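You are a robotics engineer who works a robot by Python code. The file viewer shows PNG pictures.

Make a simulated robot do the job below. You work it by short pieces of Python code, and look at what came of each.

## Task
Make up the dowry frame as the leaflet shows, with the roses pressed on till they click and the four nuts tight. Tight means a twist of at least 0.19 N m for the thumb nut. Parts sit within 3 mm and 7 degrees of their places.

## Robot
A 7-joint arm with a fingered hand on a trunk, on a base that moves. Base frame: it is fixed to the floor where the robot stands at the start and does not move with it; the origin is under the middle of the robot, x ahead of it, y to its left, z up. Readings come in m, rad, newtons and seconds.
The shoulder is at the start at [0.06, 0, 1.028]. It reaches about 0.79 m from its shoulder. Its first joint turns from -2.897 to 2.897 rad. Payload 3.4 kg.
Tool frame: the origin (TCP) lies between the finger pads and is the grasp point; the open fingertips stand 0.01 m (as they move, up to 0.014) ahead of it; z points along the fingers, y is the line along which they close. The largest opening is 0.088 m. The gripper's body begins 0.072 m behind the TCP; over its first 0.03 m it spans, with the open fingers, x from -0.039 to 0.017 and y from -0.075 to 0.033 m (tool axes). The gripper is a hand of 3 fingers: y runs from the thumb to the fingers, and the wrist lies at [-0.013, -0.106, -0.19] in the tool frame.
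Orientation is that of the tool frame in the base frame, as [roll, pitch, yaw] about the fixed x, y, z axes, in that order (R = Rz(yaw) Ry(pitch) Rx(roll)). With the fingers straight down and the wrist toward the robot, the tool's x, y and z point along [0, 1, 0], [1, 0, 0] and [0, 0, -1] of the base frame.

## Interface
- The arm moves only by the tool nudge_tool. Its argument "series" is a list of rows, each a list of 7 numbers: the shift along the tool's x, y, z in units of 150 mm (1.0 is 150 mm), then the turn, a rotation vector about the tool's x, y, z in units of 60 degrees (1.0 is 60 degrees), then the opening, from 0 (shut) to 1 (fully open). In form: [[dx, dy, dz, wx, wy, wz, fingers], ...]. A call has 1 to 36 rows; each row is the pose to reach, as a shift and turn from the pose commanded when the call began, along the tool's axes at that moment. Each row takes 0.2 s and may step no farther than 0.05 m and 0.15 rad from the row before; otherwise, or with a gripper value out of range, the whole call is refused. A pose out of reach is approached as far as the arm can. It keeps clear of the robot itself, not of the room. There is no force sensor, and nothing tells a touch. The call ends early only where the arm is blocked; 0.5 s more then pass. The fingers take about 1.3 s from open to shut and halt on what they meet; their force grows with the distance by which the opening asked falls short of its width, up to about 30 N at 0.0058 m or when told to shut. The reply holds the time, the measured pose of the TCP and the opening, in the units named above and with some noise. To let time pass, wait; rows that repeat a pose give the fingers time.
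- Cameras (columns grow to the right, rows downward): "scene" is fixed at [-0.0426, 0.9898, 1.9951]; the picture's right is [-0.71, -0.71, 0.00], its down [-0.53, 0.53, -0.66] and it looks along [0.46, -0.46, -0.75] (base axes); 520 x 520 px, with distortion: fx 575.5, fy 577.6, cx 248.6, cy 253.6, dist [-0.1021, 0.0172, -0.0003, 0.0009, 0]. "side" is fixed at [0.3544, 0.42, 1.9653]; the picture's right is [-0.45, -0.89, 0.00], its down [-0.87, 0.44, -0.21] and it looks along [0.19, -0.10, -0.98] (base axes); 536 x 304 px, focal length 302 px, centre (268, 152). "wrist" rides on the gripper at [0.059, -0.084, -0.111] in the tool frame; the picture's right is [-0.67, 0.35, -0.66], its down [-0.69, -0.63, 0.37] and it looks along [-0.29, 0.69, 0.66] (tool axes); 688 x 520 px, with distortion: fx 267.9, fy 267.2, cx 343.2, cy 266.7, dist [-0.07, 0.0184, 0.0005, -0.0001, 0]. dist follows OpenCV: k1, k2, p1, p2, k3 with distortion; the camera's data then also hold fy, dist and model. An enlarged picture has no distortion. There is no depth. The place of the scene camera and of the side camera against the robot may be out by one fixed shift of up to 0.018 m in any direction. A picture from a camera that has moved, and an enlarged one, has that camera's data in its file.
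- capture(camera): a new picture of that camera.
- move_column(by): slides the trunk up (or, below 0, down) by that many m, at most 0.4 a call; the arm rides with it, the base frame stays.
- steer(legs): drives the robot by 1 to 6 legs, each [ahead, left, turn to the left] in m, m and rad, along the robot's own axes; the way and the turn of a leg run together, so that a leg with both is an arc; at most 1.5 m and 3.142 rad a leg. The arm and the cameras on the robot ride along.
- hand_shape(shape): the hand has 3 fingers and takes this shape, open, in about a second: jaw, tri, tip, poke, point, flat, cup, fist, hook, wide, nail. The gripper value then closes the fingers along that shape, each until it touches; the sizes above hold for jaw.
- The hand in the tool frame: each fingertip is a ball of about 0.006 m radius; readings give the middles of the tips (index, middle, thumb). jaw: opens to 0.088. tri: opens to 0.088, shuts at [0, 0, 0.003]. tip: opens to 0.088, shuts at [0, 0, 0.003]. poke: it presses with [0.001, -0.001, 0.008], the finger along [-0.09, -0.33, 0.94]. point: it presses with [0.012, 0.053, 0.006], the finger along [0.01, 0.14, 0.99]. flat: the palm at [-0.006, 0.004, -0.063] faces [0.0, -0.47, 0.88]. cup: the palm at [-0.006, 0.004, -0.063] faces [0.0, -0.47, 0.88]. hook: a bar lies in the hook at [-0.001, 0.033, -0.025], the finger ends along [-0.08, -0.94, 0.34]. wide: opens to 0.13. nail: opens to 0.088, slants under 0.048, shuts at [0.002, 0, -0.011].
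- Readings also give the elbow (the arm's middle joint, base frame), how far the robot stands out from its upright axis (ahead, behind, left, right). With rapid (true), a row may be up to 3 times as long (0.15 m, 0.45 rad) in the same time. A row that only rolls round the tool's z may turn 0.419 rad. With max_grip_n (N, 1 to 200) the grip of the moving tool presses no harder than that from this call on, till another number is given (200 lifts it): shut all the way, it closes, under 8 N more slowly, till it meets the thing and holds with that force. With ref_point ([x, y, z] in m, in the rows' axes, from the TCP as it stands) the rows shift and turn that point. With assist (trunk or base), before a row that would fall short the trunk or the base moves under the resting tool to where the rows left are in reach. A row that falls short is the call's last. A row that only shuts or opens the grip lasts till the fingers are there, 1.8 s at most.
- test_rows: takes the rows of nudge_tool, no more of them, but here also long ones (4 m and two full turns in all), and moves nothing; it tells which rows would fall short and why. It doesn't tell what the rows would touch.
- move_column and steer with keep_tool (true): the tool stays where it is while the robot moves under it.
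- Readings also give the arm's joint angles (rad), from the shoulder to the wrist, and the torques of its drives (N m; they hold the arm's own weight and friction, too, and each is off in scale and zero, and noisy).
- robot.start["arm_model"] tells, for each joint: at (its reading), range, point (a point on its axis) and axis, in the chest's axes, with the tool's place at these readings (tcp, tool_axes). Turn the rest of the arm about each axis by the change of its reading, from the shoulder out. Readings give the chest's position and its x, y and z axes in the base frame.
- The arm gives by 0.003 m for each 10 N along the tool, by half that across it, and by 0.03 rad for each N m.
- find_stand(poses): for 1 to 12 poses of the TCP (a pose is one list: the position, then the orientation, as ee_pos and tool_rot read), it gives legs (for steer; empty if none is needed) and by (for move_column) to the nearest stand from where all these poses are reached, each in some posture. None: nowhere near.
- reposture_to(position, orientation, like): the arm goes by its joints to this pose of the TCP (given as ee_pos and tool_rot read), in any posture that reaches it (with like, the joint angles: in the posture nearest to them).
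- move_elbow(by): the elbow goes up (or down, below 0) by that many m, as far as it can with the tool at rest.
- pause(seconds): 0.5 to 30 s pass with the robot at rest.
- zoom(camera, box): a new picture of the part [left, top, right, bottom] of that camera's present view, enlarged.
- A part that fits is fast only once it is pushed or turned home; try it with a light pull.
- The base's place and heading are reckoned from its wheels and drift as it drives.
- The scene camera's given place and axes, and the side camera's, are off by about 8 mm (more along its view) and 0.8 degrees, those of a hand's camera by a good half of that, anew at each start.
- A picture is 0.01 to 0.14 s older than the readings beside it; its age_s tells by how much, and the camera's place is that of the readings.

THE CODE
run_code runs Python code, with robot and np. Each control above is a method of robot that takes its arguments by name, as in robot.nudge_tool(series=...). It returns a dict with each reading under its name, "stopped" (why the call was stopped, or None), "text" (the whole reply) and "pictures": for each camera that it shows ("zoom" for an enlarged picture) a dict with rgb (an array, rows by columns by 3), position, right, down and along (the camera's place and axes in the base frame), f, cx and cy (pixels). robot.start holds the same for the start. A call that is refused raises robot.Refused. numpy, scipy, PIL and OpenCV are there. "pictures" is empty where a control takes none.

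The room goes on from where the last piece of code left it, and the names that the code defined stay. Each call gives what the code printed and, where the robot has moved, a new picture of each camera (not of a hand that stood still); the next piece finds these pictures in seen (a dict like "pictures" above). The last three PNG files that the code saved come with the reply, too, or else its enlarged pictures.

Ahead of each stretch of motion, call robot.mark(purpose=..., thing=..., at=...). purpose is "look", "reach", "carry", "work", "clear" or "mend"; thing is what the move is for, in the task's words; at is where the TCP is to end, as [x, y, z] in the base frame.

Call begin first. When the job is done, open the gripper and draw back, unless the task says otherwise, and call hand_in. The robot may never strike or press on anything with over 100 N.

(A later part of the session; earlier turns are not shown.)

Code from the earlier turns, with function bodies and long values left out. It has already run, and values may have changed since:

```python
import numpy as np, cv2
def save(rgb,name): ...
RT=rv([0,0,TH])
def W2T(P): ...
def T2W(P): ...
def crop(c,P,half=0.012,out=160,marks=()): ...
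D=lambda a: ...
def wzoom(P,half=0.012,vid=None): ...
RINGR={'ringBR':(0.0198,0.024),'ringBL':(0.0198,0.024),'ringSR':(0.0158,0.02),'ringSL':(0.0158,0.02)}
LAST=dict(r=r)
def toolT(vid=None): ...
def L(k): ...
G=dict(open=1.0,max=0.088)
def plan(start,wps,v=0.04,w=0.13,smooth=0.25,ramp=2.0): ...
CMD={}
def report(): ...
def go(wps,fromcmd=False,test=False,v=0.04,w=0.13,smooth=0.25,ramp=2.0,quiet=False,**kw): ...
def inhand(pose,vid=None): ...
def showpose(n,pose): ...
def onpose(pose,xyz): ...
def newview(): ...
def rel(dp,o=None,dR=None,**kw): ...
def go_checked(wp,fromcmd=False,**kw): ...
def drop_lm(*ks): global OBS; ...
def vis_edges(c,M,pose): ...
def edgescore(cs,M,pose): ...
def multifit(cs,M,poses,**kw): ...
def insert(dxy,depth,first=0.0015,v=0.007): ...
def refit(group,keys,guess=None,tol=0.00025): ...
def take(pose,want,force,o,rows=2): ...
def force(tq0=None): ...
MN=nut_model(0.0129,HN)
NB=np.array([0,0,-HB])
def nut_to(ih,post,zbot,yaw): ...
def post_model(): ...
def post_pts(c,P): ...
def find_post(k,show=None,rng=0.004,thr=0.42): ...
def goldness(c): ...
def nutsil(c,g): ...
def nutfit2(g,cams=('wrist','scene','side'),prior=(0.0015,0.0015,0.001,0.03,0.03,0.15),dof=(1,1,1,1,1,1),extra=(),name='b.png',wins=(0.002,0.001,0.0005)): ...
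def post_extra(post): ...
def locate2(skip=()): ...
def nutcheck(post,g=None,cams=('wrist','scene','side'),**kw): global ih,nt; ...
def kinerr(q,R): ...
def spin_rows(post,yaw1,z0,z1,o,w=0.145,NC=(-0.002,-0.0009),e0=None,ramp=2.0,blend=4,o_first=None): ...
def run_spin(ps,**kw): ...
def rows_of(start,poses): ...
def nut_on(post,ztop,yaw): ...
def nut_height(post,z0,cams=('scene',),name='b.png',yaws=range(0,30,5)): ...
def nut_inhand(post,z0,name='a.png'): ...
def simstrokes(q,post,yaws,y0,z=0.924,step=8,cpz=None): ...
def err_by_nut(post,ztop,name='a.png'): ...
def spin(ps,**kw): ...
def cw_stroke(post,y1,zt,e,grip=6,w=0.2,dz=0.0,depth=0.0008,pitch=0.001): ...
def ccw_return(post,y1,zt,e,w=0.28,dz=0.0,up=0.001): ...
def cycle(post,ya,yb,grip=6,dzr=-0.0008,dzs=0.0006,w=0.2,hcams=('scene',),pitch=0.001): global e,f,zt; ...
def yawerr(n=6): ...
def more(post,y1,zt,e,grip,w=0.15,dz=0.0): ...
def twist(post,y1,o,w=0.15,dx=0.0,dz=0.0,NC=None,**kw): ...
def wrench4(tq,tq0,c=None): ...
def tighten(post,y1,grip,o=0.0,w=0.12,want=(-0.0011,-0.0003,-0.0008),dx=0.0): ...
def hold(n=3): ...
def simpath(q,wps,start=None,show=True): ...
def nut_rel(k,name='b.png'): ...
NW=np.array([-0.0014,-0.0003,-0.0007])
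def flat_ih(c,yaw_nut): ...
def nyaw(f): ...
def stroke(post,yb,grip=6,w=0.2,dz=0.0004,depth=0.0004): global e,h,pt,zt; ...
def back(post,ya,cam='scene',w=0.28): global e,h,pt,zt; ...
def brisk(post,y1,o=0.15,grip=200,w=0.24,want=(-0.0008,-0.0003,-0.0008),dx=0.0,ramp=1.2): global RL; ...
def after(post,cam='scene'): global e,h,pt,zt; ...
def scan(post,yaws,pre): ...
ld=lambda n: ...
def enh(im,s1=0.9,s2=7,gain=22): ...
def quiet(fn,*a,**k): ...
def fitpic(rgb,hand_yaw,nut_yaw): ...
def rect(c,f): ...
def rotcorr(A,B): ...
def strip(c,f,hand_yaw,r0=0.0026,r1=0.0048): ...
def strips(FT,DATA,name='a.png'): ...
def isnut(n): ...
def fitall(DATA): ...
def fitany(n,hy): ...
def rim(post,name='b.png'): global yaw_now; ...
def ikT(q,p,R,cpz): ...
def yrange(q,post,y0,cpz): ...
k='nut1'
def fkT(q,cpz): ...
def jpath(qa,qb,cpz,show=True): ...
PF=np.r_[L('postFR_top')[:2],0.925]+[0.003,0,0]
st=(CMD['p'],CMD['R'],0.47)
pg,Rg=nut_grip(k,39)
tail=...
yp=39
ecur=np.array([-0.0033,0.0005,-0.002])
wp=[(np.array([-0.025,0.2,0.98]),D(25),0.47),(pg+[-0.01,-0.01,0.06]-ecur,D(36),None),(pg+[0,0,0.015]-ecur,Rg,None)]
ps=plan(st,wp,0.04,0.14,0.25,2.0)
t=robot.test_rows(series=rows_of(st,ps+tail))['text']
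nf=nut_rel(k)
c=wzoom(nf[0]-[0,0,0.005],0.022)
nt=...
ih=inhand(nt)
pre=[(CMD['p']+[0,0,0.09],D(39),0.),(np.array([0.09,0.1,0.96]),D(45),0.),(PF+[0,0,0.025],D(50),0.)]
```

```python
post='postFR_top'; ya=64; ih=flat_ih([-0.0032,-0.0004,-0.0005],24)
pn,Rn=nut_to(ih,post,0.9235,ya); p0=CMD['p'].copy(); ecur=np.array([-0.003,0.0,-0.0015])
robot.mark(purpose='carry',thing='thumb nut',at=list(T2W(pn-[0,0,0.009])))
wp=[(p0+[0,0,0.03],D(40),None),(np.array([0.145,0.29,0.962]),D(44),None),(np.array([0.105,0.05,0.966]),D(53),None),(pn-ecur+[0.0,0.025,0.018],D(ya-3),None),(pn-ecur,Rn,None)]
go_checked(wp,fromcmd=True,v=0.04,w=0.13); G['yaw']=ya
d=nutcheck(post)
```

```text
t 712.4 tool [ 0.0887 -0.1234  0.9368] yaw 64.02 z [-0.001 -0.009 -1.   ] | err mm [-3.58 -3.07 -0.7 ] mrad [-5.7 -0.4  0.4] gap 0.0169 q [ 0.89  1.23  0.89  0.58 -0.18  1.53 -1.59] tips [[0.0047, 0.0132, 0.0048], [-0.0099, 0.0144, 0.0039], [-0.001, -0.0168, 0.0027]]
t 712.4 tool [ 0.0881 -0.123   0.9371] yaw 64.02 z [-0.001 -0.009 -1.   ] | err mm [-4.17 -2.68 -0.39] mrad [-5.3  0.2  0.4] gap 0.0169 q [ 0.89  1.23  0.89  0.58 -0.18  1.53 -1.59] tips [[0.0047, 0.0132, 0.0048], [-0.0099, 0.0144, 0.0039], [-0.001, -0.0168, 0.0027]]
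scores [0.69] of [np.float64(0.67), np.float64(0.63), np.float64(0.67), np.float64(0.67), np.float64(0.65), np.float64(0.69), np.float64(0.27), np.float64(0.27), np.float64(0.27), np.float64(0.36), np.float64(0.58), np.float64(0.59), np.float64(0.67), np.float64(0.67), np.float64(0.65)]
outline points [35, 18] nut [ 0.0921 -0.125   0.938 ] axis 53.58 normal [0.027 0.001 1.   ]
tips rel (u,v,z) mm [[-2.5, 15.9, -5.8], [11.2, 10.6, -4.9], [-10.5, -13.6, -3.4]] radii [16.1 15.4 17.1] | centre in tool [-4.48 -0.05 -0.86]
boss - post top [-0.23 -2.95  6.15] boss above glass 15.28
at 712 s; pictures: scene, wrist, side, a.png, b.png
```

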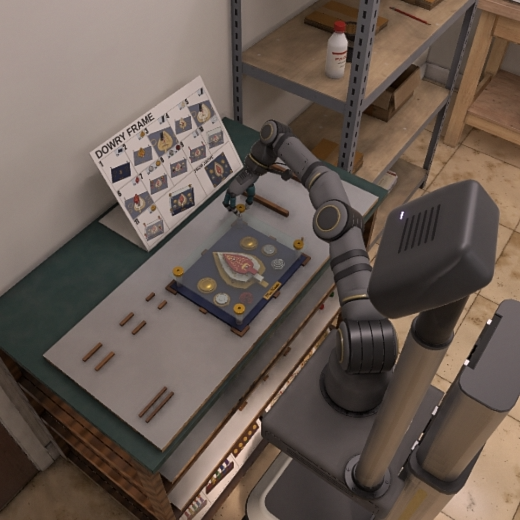

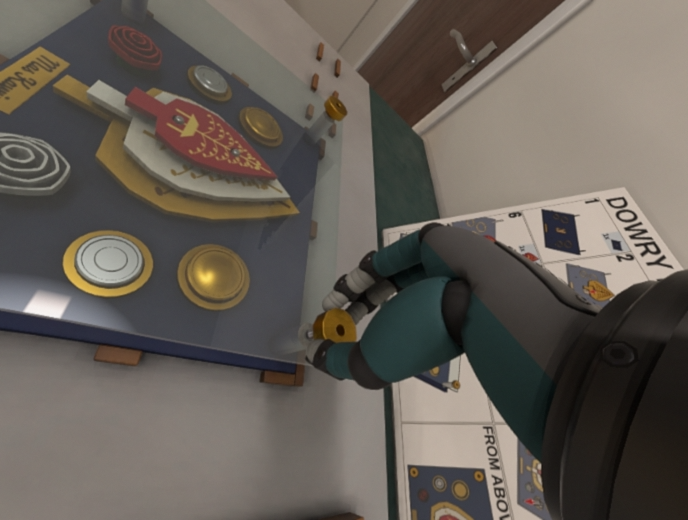

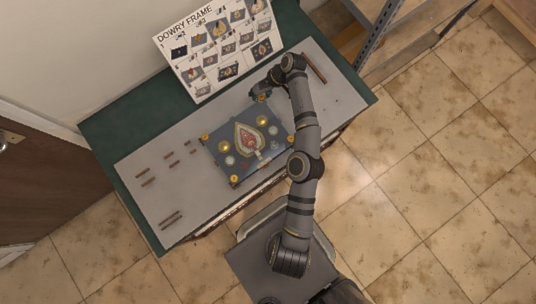

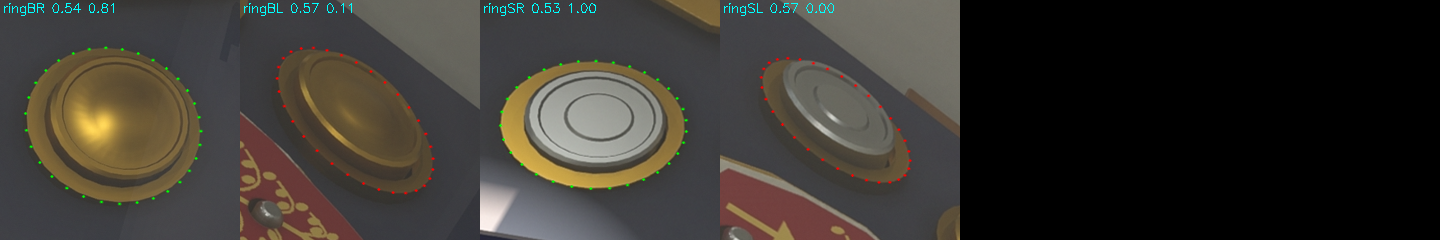

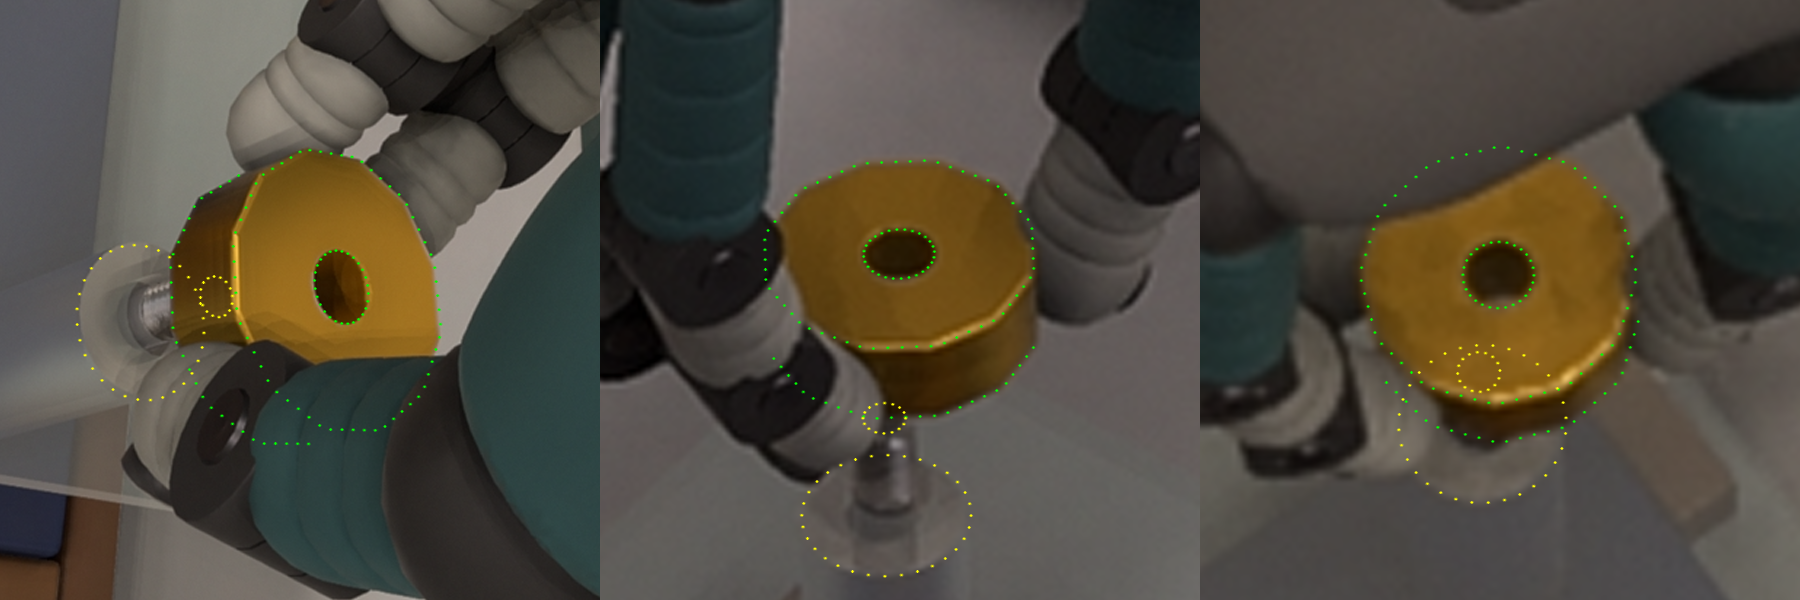

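```python
rel([0.0002,0.0028,-0.0035],v=0.005,quiet=True); d=nutcheck(post,g=(nt[0]+RT@[0.0002,0.0028,-0.0035],nt[1]))
```

```text
t 714.0 tool [ 0.0882 -0.1187  0.9342] yaw 64.08 z [-0.001 -0.01  -1.   ] | err mm [-4.24 -1.21  0.22] mrad [-6.8 -0.8  1.4] gap 0.0169 q [ 0.91  1.21  0.9   0.64 -0.18  1.5  -1.59] tips [[0.0049, 0.0124, 0.0028], [-0.0095, 0.0153, 0.0026], [-0.0002, -0.0163, 0.0034]]
scores [0.71] of [np.float64(0.68), np.float64(0.71), np.float64(0.68), np.float64(0.7), np.float64(0.67), np.float64(0.68), np.float64(0.68), np.float64(0.67), np.float64(0.68), np.float64(0.7), np.float64(0.69), np.float64(0.68), np.float64(0.38), np.float64(0.58), np.float64(0.43)]
outline points [33, 18] nut [ 0.0919 -0.1208  0.935 ] axis 48.91 normal [0.002 0.005 1.   ]
tips rel (u,v,z) mm [[-2.7, 15.4, -3.7], [11.5, 11.7, -3.5], [-10.6, -12.6, -4.0]] radii [15.6 16.4 16.5] | centre in tool [-4.27 -0.31 -0.73]
boss - post top [-0.07  1.14  3.14] boss above glass 12.27
at 714 s; pictures: scene, wrist, side, a.png, b.png
```

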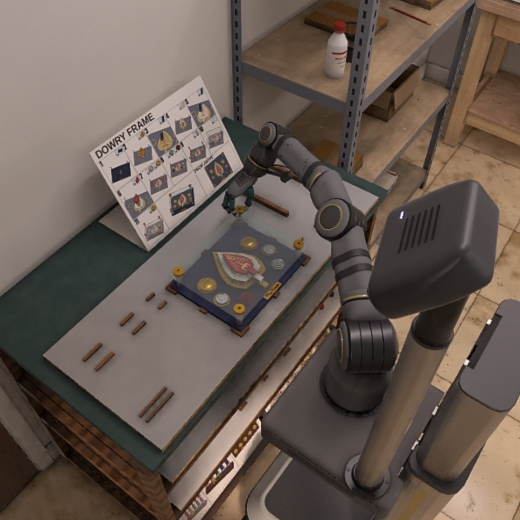

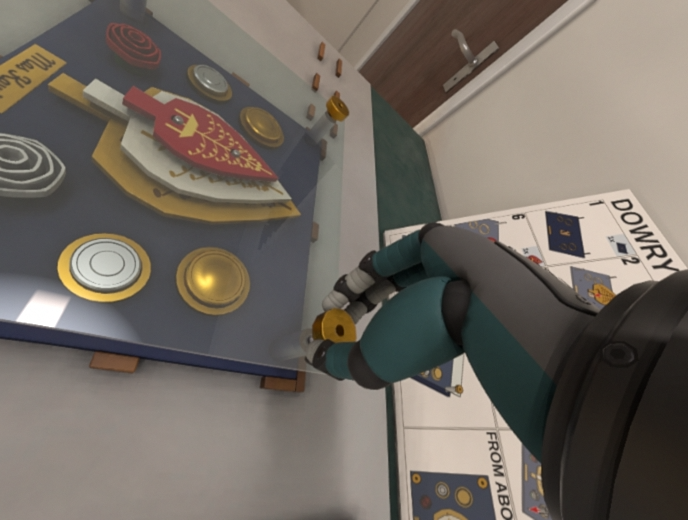

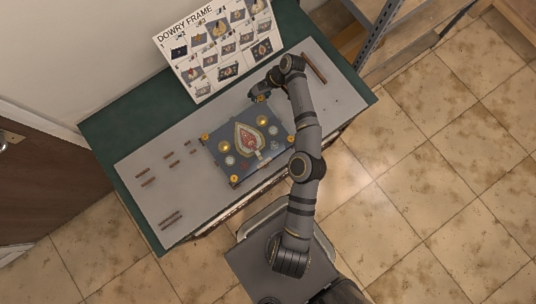

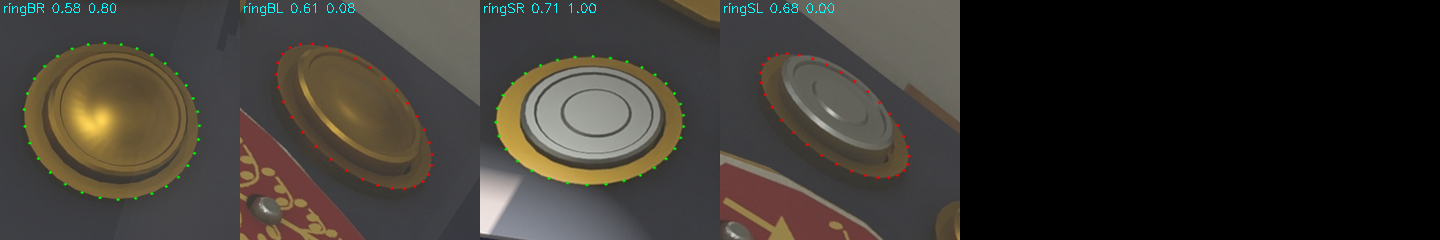

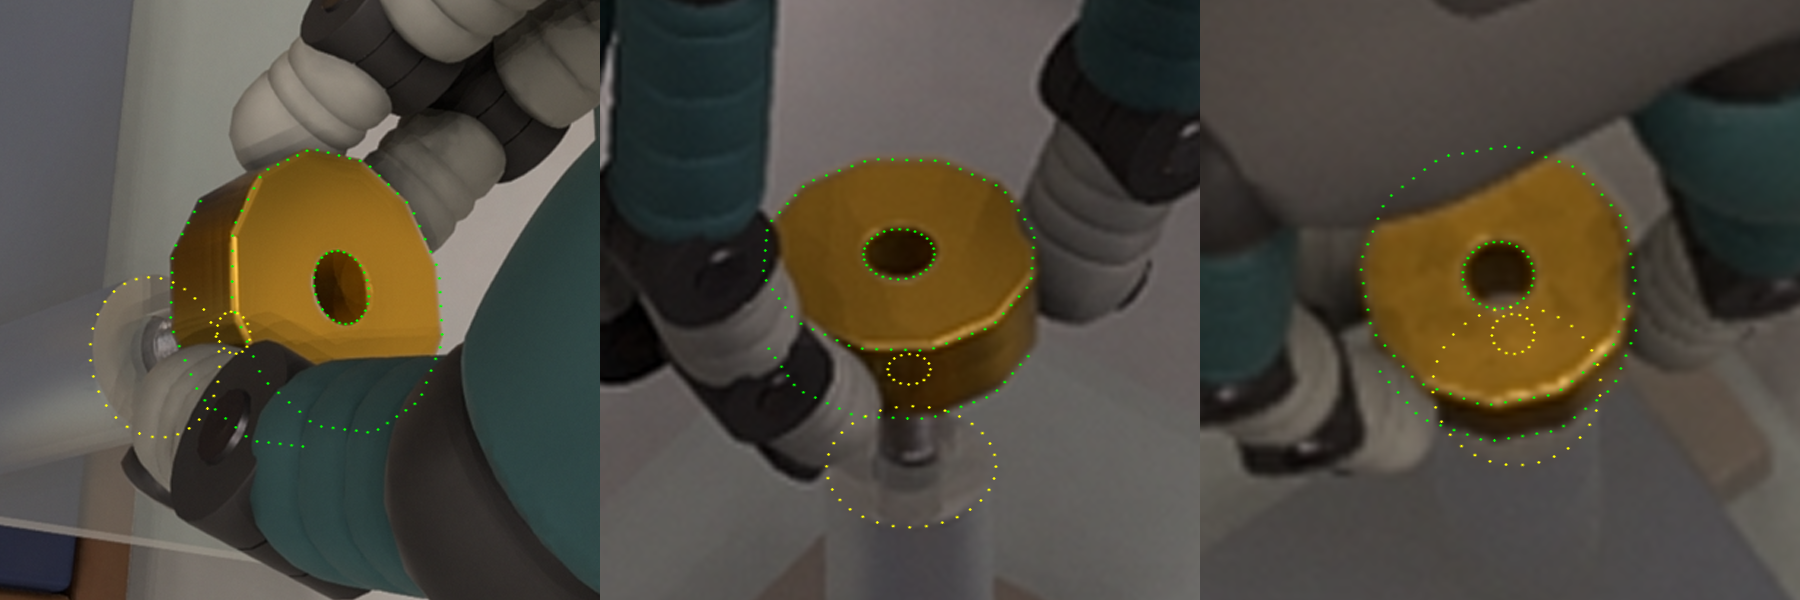

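```python
tq0=np.array(LAST['r']['joint torques'])
insert([0.0,-0.0006],0.0031+0.0053+0.0014,first=0.001); report(); force(tq0); refit('board',list(RINGR))
nt=nutfit2((nt[0]+RT@[0,-0.0011,-0.0084],nt[1]),extra=post_extra(post)); print(((onpose(nt,NB)-L(post))*1000).round(2))
```

```text
t 715.1 tool [ 0.0887 -0.1198  0.925 ] yaw 64.03 z [ 0.001 -0.011 -1.   ] | err mm [-3.77 -1.72  0.8 ] mrad [-8.  -2.8  0.6] gap 0.017 q [ 0.91  1.22  0.89  0.65 -0.18  1.48 -1.6 ] tips [[0.0061, 0.0119, 0.0027], [-0.0095, 0.0153, 0.0026], [-0.0002, -0.0163, 0.0034]]
force on tool [ 0.9 -0.8  1.5] moment [ 0.05 -0.   -0.06] dtq [-0.2   0.86 -0.23  0.62 -0.17  0.24 -0.03]
scores [0.7] of [np.float64(0.7), np.float64(0.62), np.float64(0.69), np.float64(0.68), np.float64(0.66), np.float64(0.7), np.float64(0.7), np.float64(0.6), np.float64(0.69), np.float64(0.7), np.float64(0.63), np.float64(0.69), np.float64(0.7), np.float64(0.6), np.float64(0.69)]
outline points [35, 25] nut [ 0.0924 -0.1223  0.9263] axis 51.73 normal [-0.013 -0.012  1.   ]
[ 0.59 -0.11 -5.57]
at 715 s; pictures: scene, wrist, side, b.png
```

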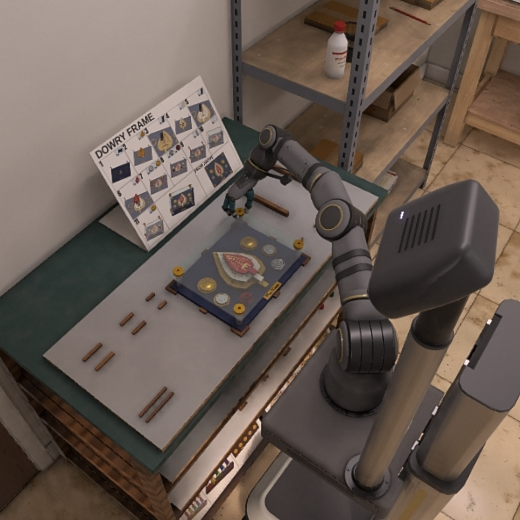

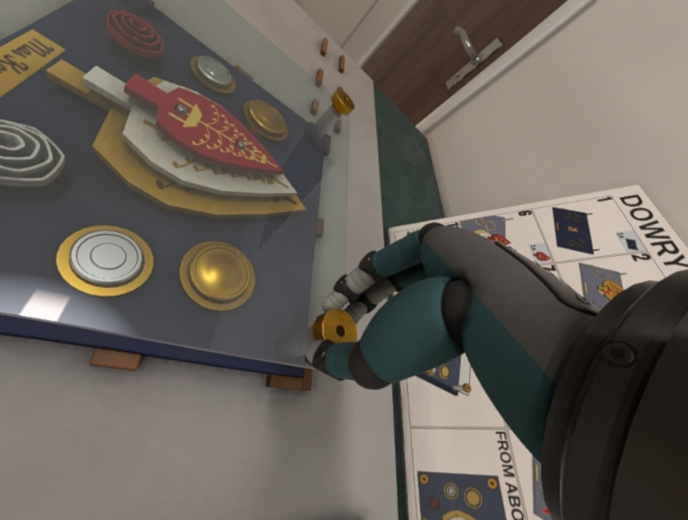

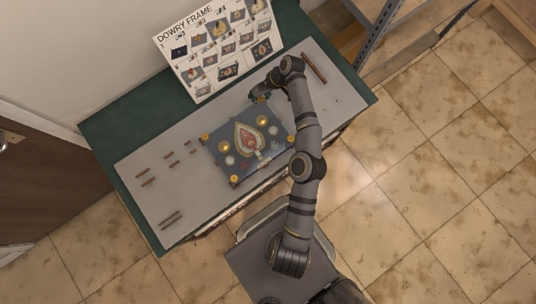

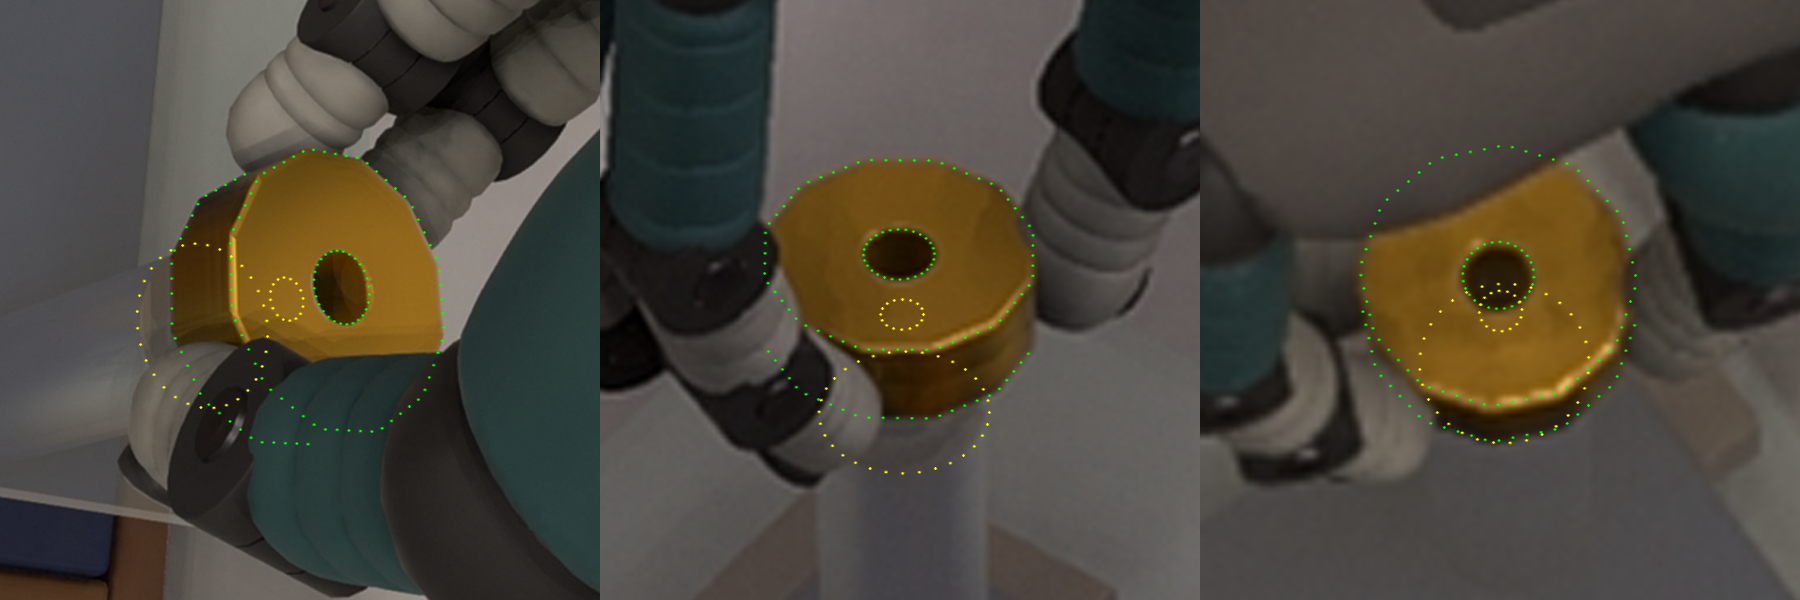

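```python
drop_lm(post); f=quiet(nut_height,post,0.9266,cams=('scene',),name=None); zt=W2T(f[0])[2]; print('start height',zt); e,pt,h=quiet(err_by_nut,post,zt,None); print(h[0]*1000,e*1000)
hh,f=quiet(nut_inhand,post,zt,None); YN=[nyaw(f)]; TURN=[]; rim(post,'c.png')
robot.mark(purpose='work',thing='thumb nut',at=list(T2W(np.r_[L(post)[:2],0.922])))
yb=-130; ps,Qs,d0=spin_rows(post,yb,pt[2]-0.0004,pt[2]-0.0009,0.0,e0=e,w=0.17,blend=5,NC=(-0.0032,-0.0003)); print(len(ps),d0*1000)
run_spin(ps,max_grip_n=6); newview(); refit('board',list(RINGR)); report()
h,f=nut_inhand(post,zt-0.0005,'a.png'); lag=(nyaw(f)-(YN[-1]-194)+8)%30-8; TURN.append(194-lag); YN.append(nyaw(f)); zt-=0.001*TURN[-1]/360
p,R=toolT(); pt=np.r_[L(post)[:2],zt]-R@h[0]; e=pt-CMD['p']; print('lag',lag,'err',e*1000,LAST['r']['joint torques']); rim(post,'b.png')
try: g=quiet(nut_height,post,zt,cams=('scene',),name=None,yaws=(YN[-1],)); print('height',W2T(g[0])[2].round(5),'counted',round(zt,5))
except ValueError: print('hidden')
```

```text
start height 0.9264738416927453
[-4.25701181 -0.80530715 -1.38155331] [-3.96669117 -1.367738    0.86017001]
22 [-0.72849411  0.90459566  0.40292563]
t 720.2 tool [ 0.0944 -0.1251  0.9228] yaw -130.32 z [ 0.     0.001 -1.   ] | err mm [-4.13 -2.58 -0.74] mrad [-6.5 -0.8 -4.5] gap 0.0153 q [ 0.14  1.26 -0.57  0.43 -0.07  1.72  1.87] tips [[0.005, 0.0133, 0.0042], [-0.0095, 0.0153, 0.0026], [-0.0002, -0.0163, 0.0034]]
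scores [0.7] of [np.float64(0.64), np.float64(0.63), np.float64(0.63), np.float64(0.65), np.float64(0.64), np.float64(0.7), np.float64(0.69), np.float64(0.7), np.float64(0.7), np.float64(0.7), np.float64(0.69), np.float64(0.66), np.float64(0.69), np.float64(0.68), np.float64(0.69)]
nut in tool [-4.47  0.24 -1.68] nut yaw mod 30 10.5
lag 2.986029334037255 err [-3.0215929 -2.2000363  0.7433467] [0.13, -12.03, -0.43, -3.68, 0.53, 0.67, -0.12]
hidden
at 720 s; pictures: scene, wrist, side, c.png, a.png, b.png
```

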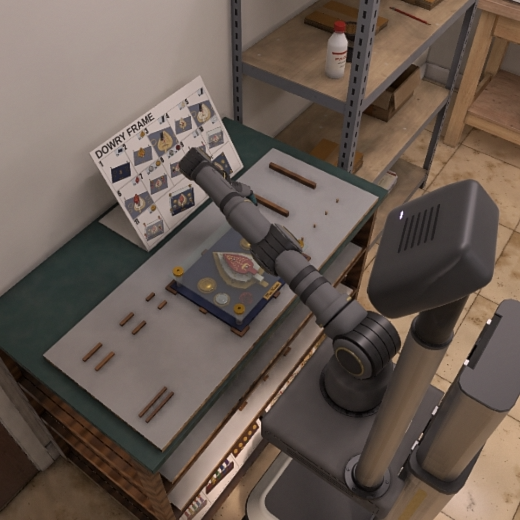

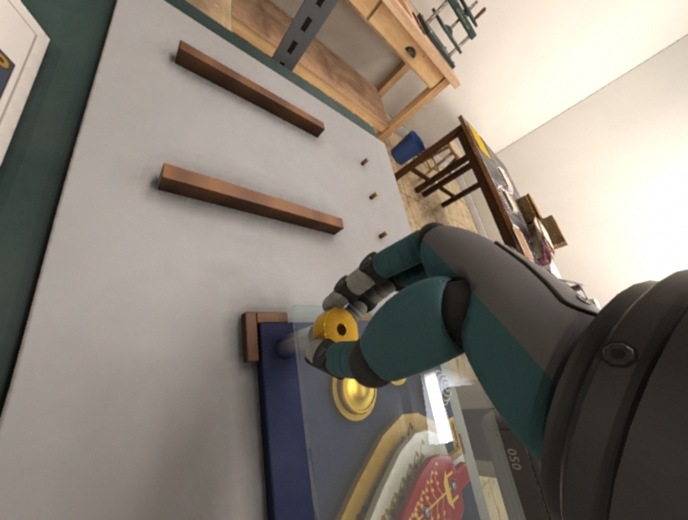

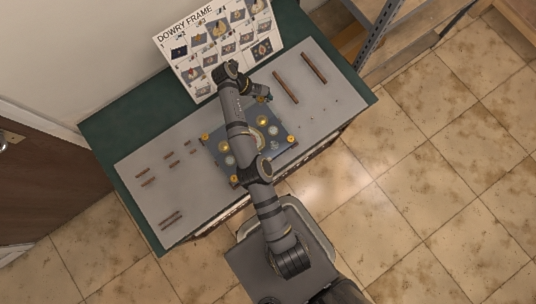

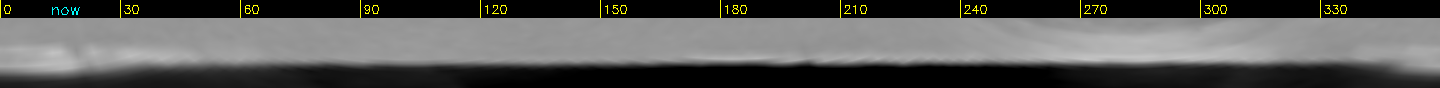

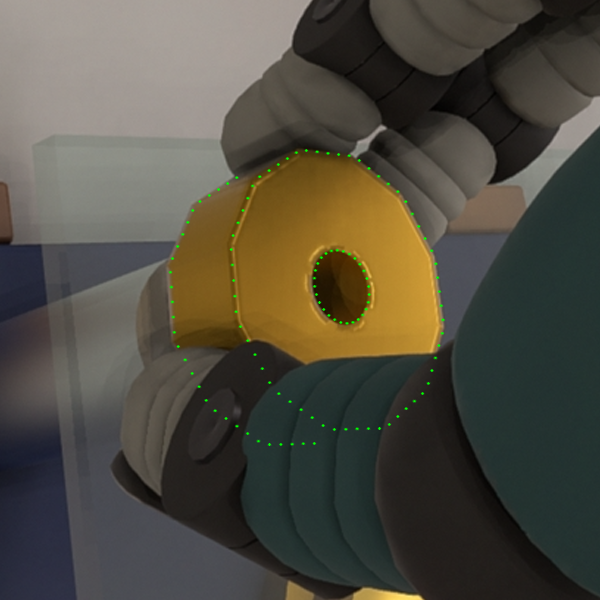

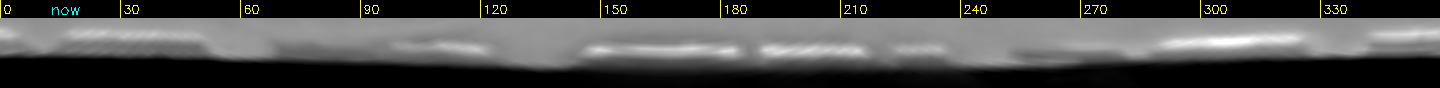

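```python
_mf=multifit
def multifit(cs,M,poses,**kw): return quiet(_mf,cs,M,poses,**kw)
NCs=(-0.0014,-0.0003)
back(post,64); stroke(post,-130)
```

```text
t 724.8 tool [ 0.0886 -0.1201  0.9245] yaw 64.37 z [ 0.002  0.003 -1.   ] | err mm [-4.91 -0.75 -0.42] mrad [-4.4 -5.   1.3] gap 0.0354 q [ 0.88  1.24  0.85  0.59 -0.14  1.51 -1.62] tips [[0.0048, 0.0255, 0.0042], [-0.0088, 0.0244, 0.0043], [-0.0005, -0.0251, 0.0038]]
nut in tool [-2.74  0.08 -1.86] nut yaw mod 30 10.9
err [-4.03 -1.58 -0.88] yaw change 0.4
nut [ 0.092 -0.122  0.926] axis 11.97 normal [0. 0. 1.]
height 0.92595 counted 0.92594
board moved by 0.9 mm -> [-2.1   7.94  0.33] n 6 res 0.00018
t 730.6 tool [ 0.0946 -0.1249  0.9258] yaw -130.38 z [ 0.001  0.001 -1.   ] | err mm [-1.63 -2.73 -0.66] mrad [-2.9 -3.6 -0.6] gap 0.018 q [ 0.13  1.24 -0.57  0.45 -0.08  1.72  1.87] tips [[0.0052, 0.0137, 0.004], [-0.0089, 0.0142, 0.0039], [0.0008, -0.0181, 0.0022]]
nut in tool [-2.71  0.13  1.29] nut yaw mod 30 8.0
lag 11.1 total 374 zt 0.9254 err [-2.06 -1.52  0.24] tq [-0.11, -13.99, -0.87, -5.05, 0.23, 0.41, -0.07]
at 731 s; pictures: scene, wrist, side, a.png, c.png, b.png
```

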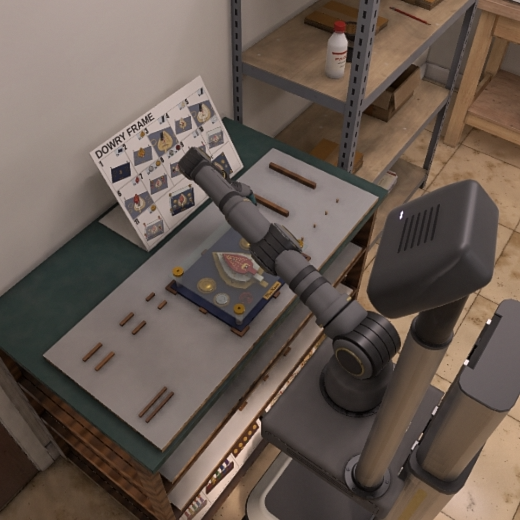

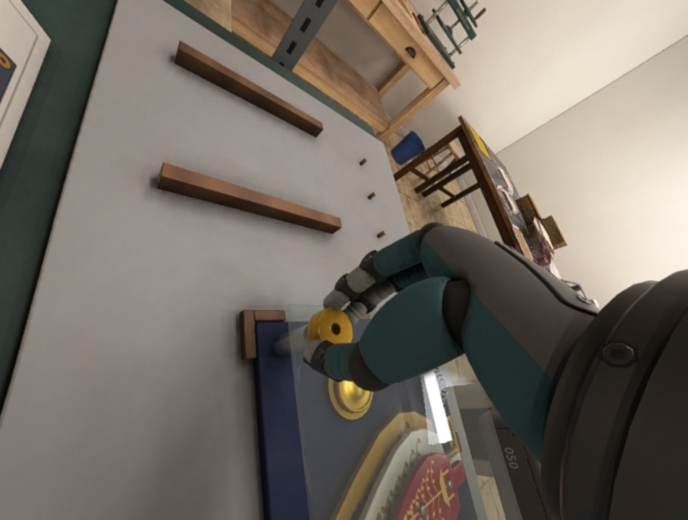

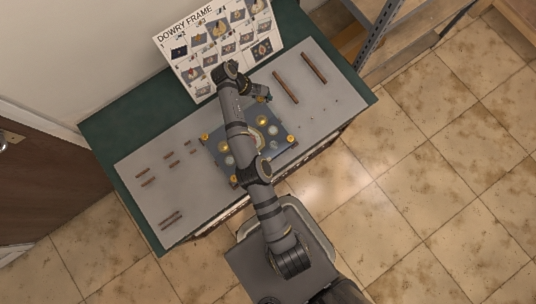

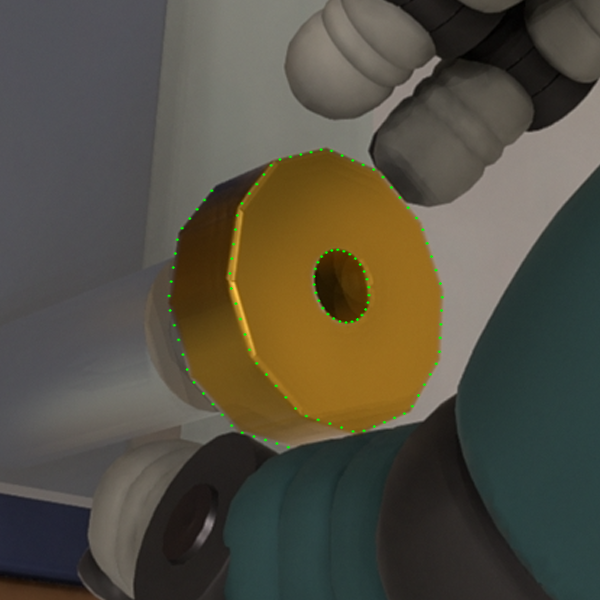

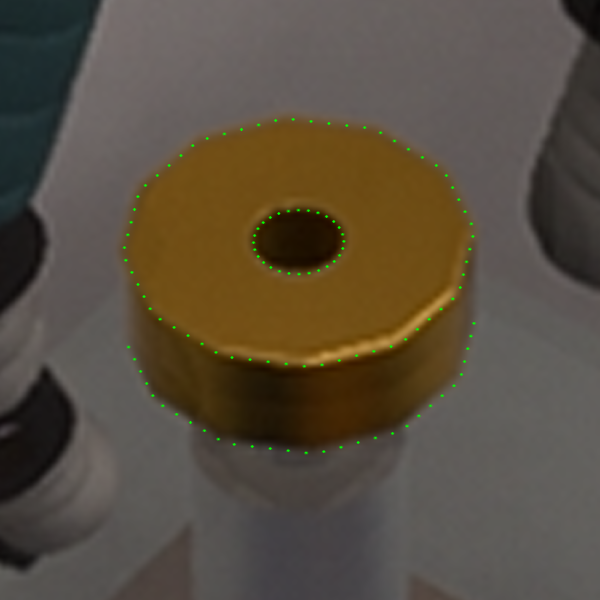

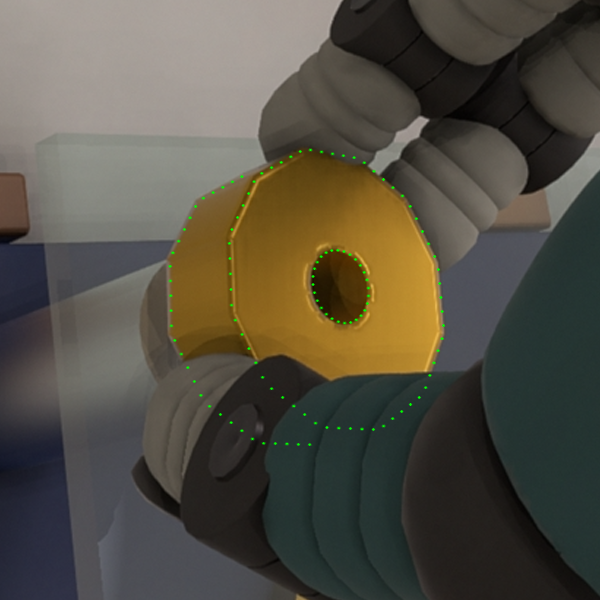

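```python
def back(post,ya,cam='scene',w=0.28,dz=0.0007):
    global zt,e,h,pt
    ccw_return(post,ya,zt,e,dz=dz,up=0.0,w=w); refit('board',list(RINGR))
    h,f=nut_inhand(post,zt,'a.png'); p,R=toolT(); pt=np.r_[L(post)[:2],zt]-R@h[0]; e=pt-CMD['p']; print('err',(e*1000).round(2),'yaw change',round((nyaw(f)-YN[-1]+15)%30-15,1),end=' '); YN.append(nyaw(f))
    try: g=quiet(nut_height,post,zt,cams=(cam,),name='c.png',yaws=(YN[-1],)); print('height',W2T(g[0])[2].round(5),'counted',round(zt,5))
    except ValueError: print('hidden')
for i in range(5):
    back(post,65); stroke(post,-131,dz=-0.0005); assert not LAST['r']['stopped']
```

```text
nut in tool [-3.3  -0.02 -0.03] nut yaw mod 30 6.8
err [-3.53 -0.59 -0.24] yaw change -1.2 height 0.92529 counted 0.92544
t 740.8 tool [ 0.0923 -0.1218  0.9239] yaw -130.97 z [ 0. -0. -1.] | err mm [-4.42  0.38 -0.54] mrad [-2.9  3.8 -0.9] gap 0.0176 q [ 0.12  1.25 -0.62  0.45 -0.02  1.72  1.87] tips [[0.0066, 0.0143, 0.0035], [-0.0089, 0.0146, 0.0028], [0.0008, -0.0165, 0.0018]]
nut in tool [-2.02  0.3  -0.89] nut yaw mod 30 4.9
lag 14.1 total 556 zt 0.9249 err [-3.04 -0.94 -0.42] tq [-0.83, -13.56, -0.91, -3.72, 0.34, 0.62, -0.11]
nut in tool [-1.8   0.56 -0.12] nut yaw mod 30 5.4
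err [-3.36 -1.14 -1.03] yaw change 0.5 height 0.92473 counted 0.92493
t 751.3 tool [ 0.0918 -0.1229  0.9245] yaw -131.07 z [-0.002 -0.    -1.   ] | err mm [-4.83 -1.29 -0.23] mrad [-5.   0.8 -2.4] gap 0.0205 q [ 0.12  1.26 -0.62  0.44 -0.03  1.73  1.88] tips [[0.0052, 0.0157, 0.0027], [-0.0089, 0.0136, 0.0024], [-0.0007, -0.017, 0.002]]
nut in tool [-0.22 -0.22 -1.14] nut yaw mod 30 15.5
lag -3.9 total 756 zt 0.9244 err [-4.6  -0.73 -1.52] tq [0.3, -13.05, -0.94, -4.13, 0.22, 0.46, -0.12]
nut in tool [-1.13 -0.22  1.33] nut yaw mod 30 15.2
err [-3.99 -0.52 -0.64] yaw change -0.2 height 0.92443 counted 0.92437
t 761.2 tool [ 0.0934 -0.1224  0.9246] yaw -130.91 z [ 0.004 -0.01  -1.   ] | err mm [-3.88 -0.19  0.81] mrad [-11.2   1.7   1.9] gap 0.0193 q [ 0.1   1.24 -0.65  0.49 -0.01  1.7   1.87] tips [[0.0051, 0.0156, 0.0022], [-0.0091, 0.0148, 0.0045], [0.0009, -0.0162, 0.0015]]
nut in tool [-1.43  1.34  0.53] nut yaw mod 30 9.4
lag 10.1 total 942 zt 0.9239 err [-3.3   0.3   0.58] tq [0.26, -13.65, -1.2, -4.61, 0.14, 0.29, -0.05]
nut in tool [-1.86  1.66 -1.04] nut yaw mod 30 9.8
err [-4.14 -0.85 -0.94] yaw change 0.5 height 0.92388 counted 0.92386
t 771.3 tool [ 0.0935 -0.1225  0.9232] yaw -131.11 z [ 0.007 -0.003 -1.   ] | err mm [-3.91 -0.64 -0.37] mrad [-8.8 -2.   1.5] gap 0.0212 q [ 0.11  1.26 -0.65  0.45  0.    1.72  1.87] tips [[0.0046, 0.016, 0.0035], [-0.0101, 0.0159, 0.0033], [0.0011, -0.0156, 0.0023]]
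nut in tool [-2.36  1.59  0.25] nut yaw mod 30 13.5
lag 19.7 total 1118 zt 0.9234 err [-2.6  -0.48  0.06] tq [-0.07, -13.44, -1.13, -4.71, 0.25, 0.42, -0.06]
nut in tool [-2.86  1.39 -0.19] nut yaw mod 30 13.4
err [-4.22 -0.97 -0.59] yaw change -0.2 height 0.92342 counted 0.92337
t 781.2 tool [ 0.0927 -0.1245  0.9219] yaw -130.95 z [ 0.001 -0.007 -1.   ] | err mm [-4.77 -2.71 -0.88] mrad [-10.   -0.7   0. ] gap 0.02 q [ 0.11  1.27 -0.67  0.44  0.02  1.72  1.87] tips [[0.0047, 0.0137, 0.0034], [-0.0084, 0.0151, 0.0027], [0.0005, -0.0185, 0.001]]
nut in tool [-1.82 -0.99 -1.4 ] nut yaw mod 30 17.9
lag 20.5 total 1293 zt 0.9229 err [-4.79 -2.22 -1.25] tq [-0.28, -13.33, -0.92, -4.82, 0.43, -0.02, -0.01]
at 781 s; pictures: scene, wrist, side, a.png, c.png, b.png
```

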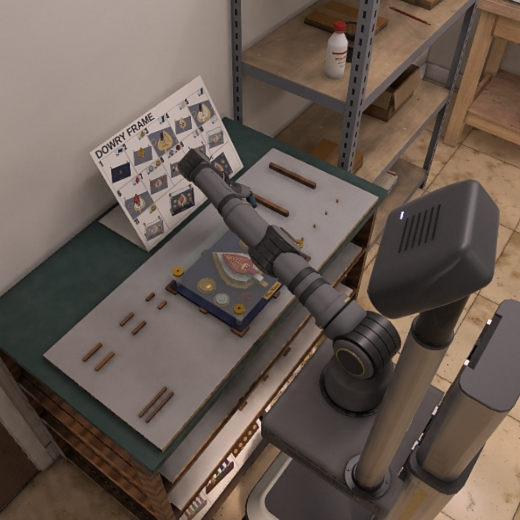

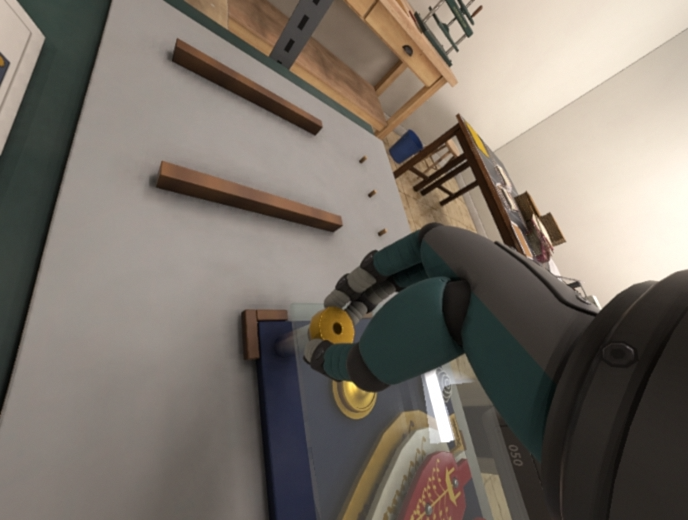

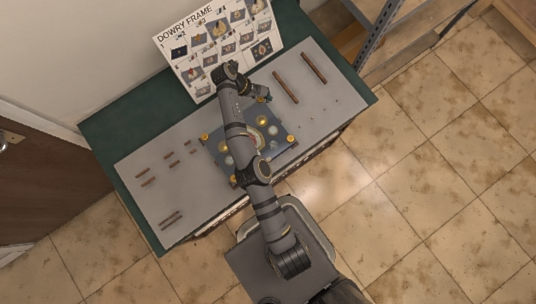

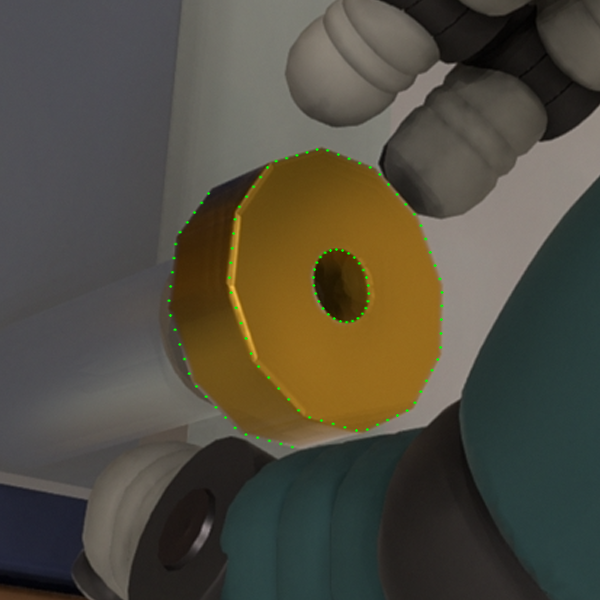

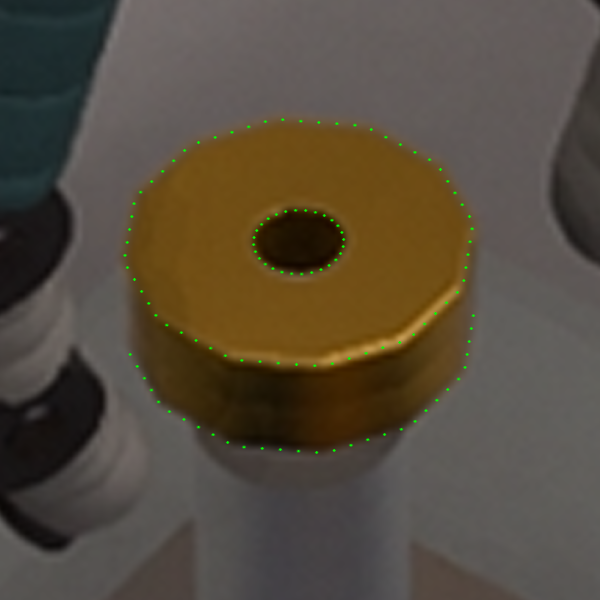

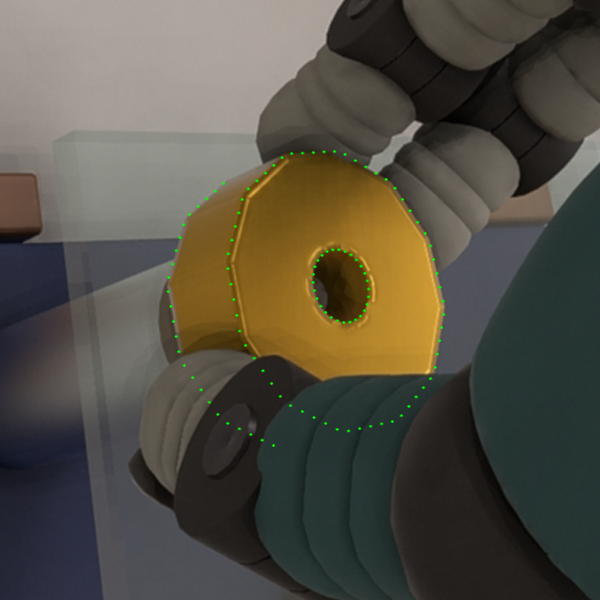

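```python
print(G, LAST['r']['t'], zt, e, TURN); rim(post,'b.png'); print('expected wide notch at',(135+191-sum(TURN))%360)
```

```text
{'open': 0.0, 'max': 0.088, 'yaw': -131, 'yaw_next': -131} 781.2 0.922880976128414 [-0.00479331 -0.00221535 -0.00125453] [np.float64(191.01397066596274), np.float64(182.90856487076258), np.float64(181.92814524406145), np.float64(199.90226534988778), np.float64(185.88142312650325), np.float64(176.27239122873306), np.float64(175.52484267335842)]
expected wide notch at 112.56839684073066
at 781 s; pictures: b.png
```

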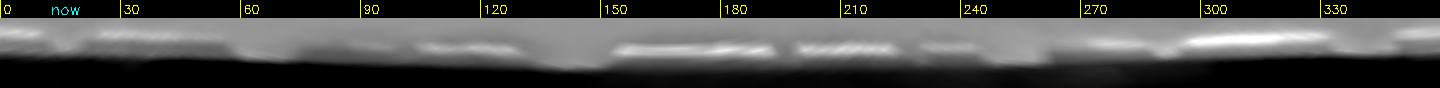

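```python
TURN[3]-=30; zt+=0.00008
back(post,65); stroke(post,-131,grip=9,dz=-0.0003); rim(post,'c.png'); print('expected wide notch at',(135+191-sum(TURN))%360)
```

```text
nut in tool [-1.85 -0.84  1.44] nut yaw mod 30 15.8
err [-4.53 -1.11 -0.26] yaw change -2.1 height 0.92294 counted 0.92296
t 791.0 tool [ 0.094  -0.1242  0.9219] yaw -131.07 z [ 0.003 -0.004 -1.   ] | err mm [-3.83 -2.6  -0.35] mrad [-7.3  4.  -2.2] gap 0.0177 q [ 0.1   1.28 -0.72  0.44  0.06  1.72  1.86] tips [[0.0045, 0.0136, 0.0039], [-0.0087, 0.0144, 0.0038], [0.0014, -0.0176, 0.0023]]
nut in tool [-2.42  0.51  0.51] nut yaw mod 30 7.5
lag 7.8 total 1452 zt 0.9224 err [-3.69 -1.62  0.75] tq [-0.39, -14.4, -1.39, -5.05, 0.23, -0.06, 0.0]
expected wide notch at 314.3192538979072
at 795 s; pictures: scene, wrist, side, a.png, b.png, c.png
```

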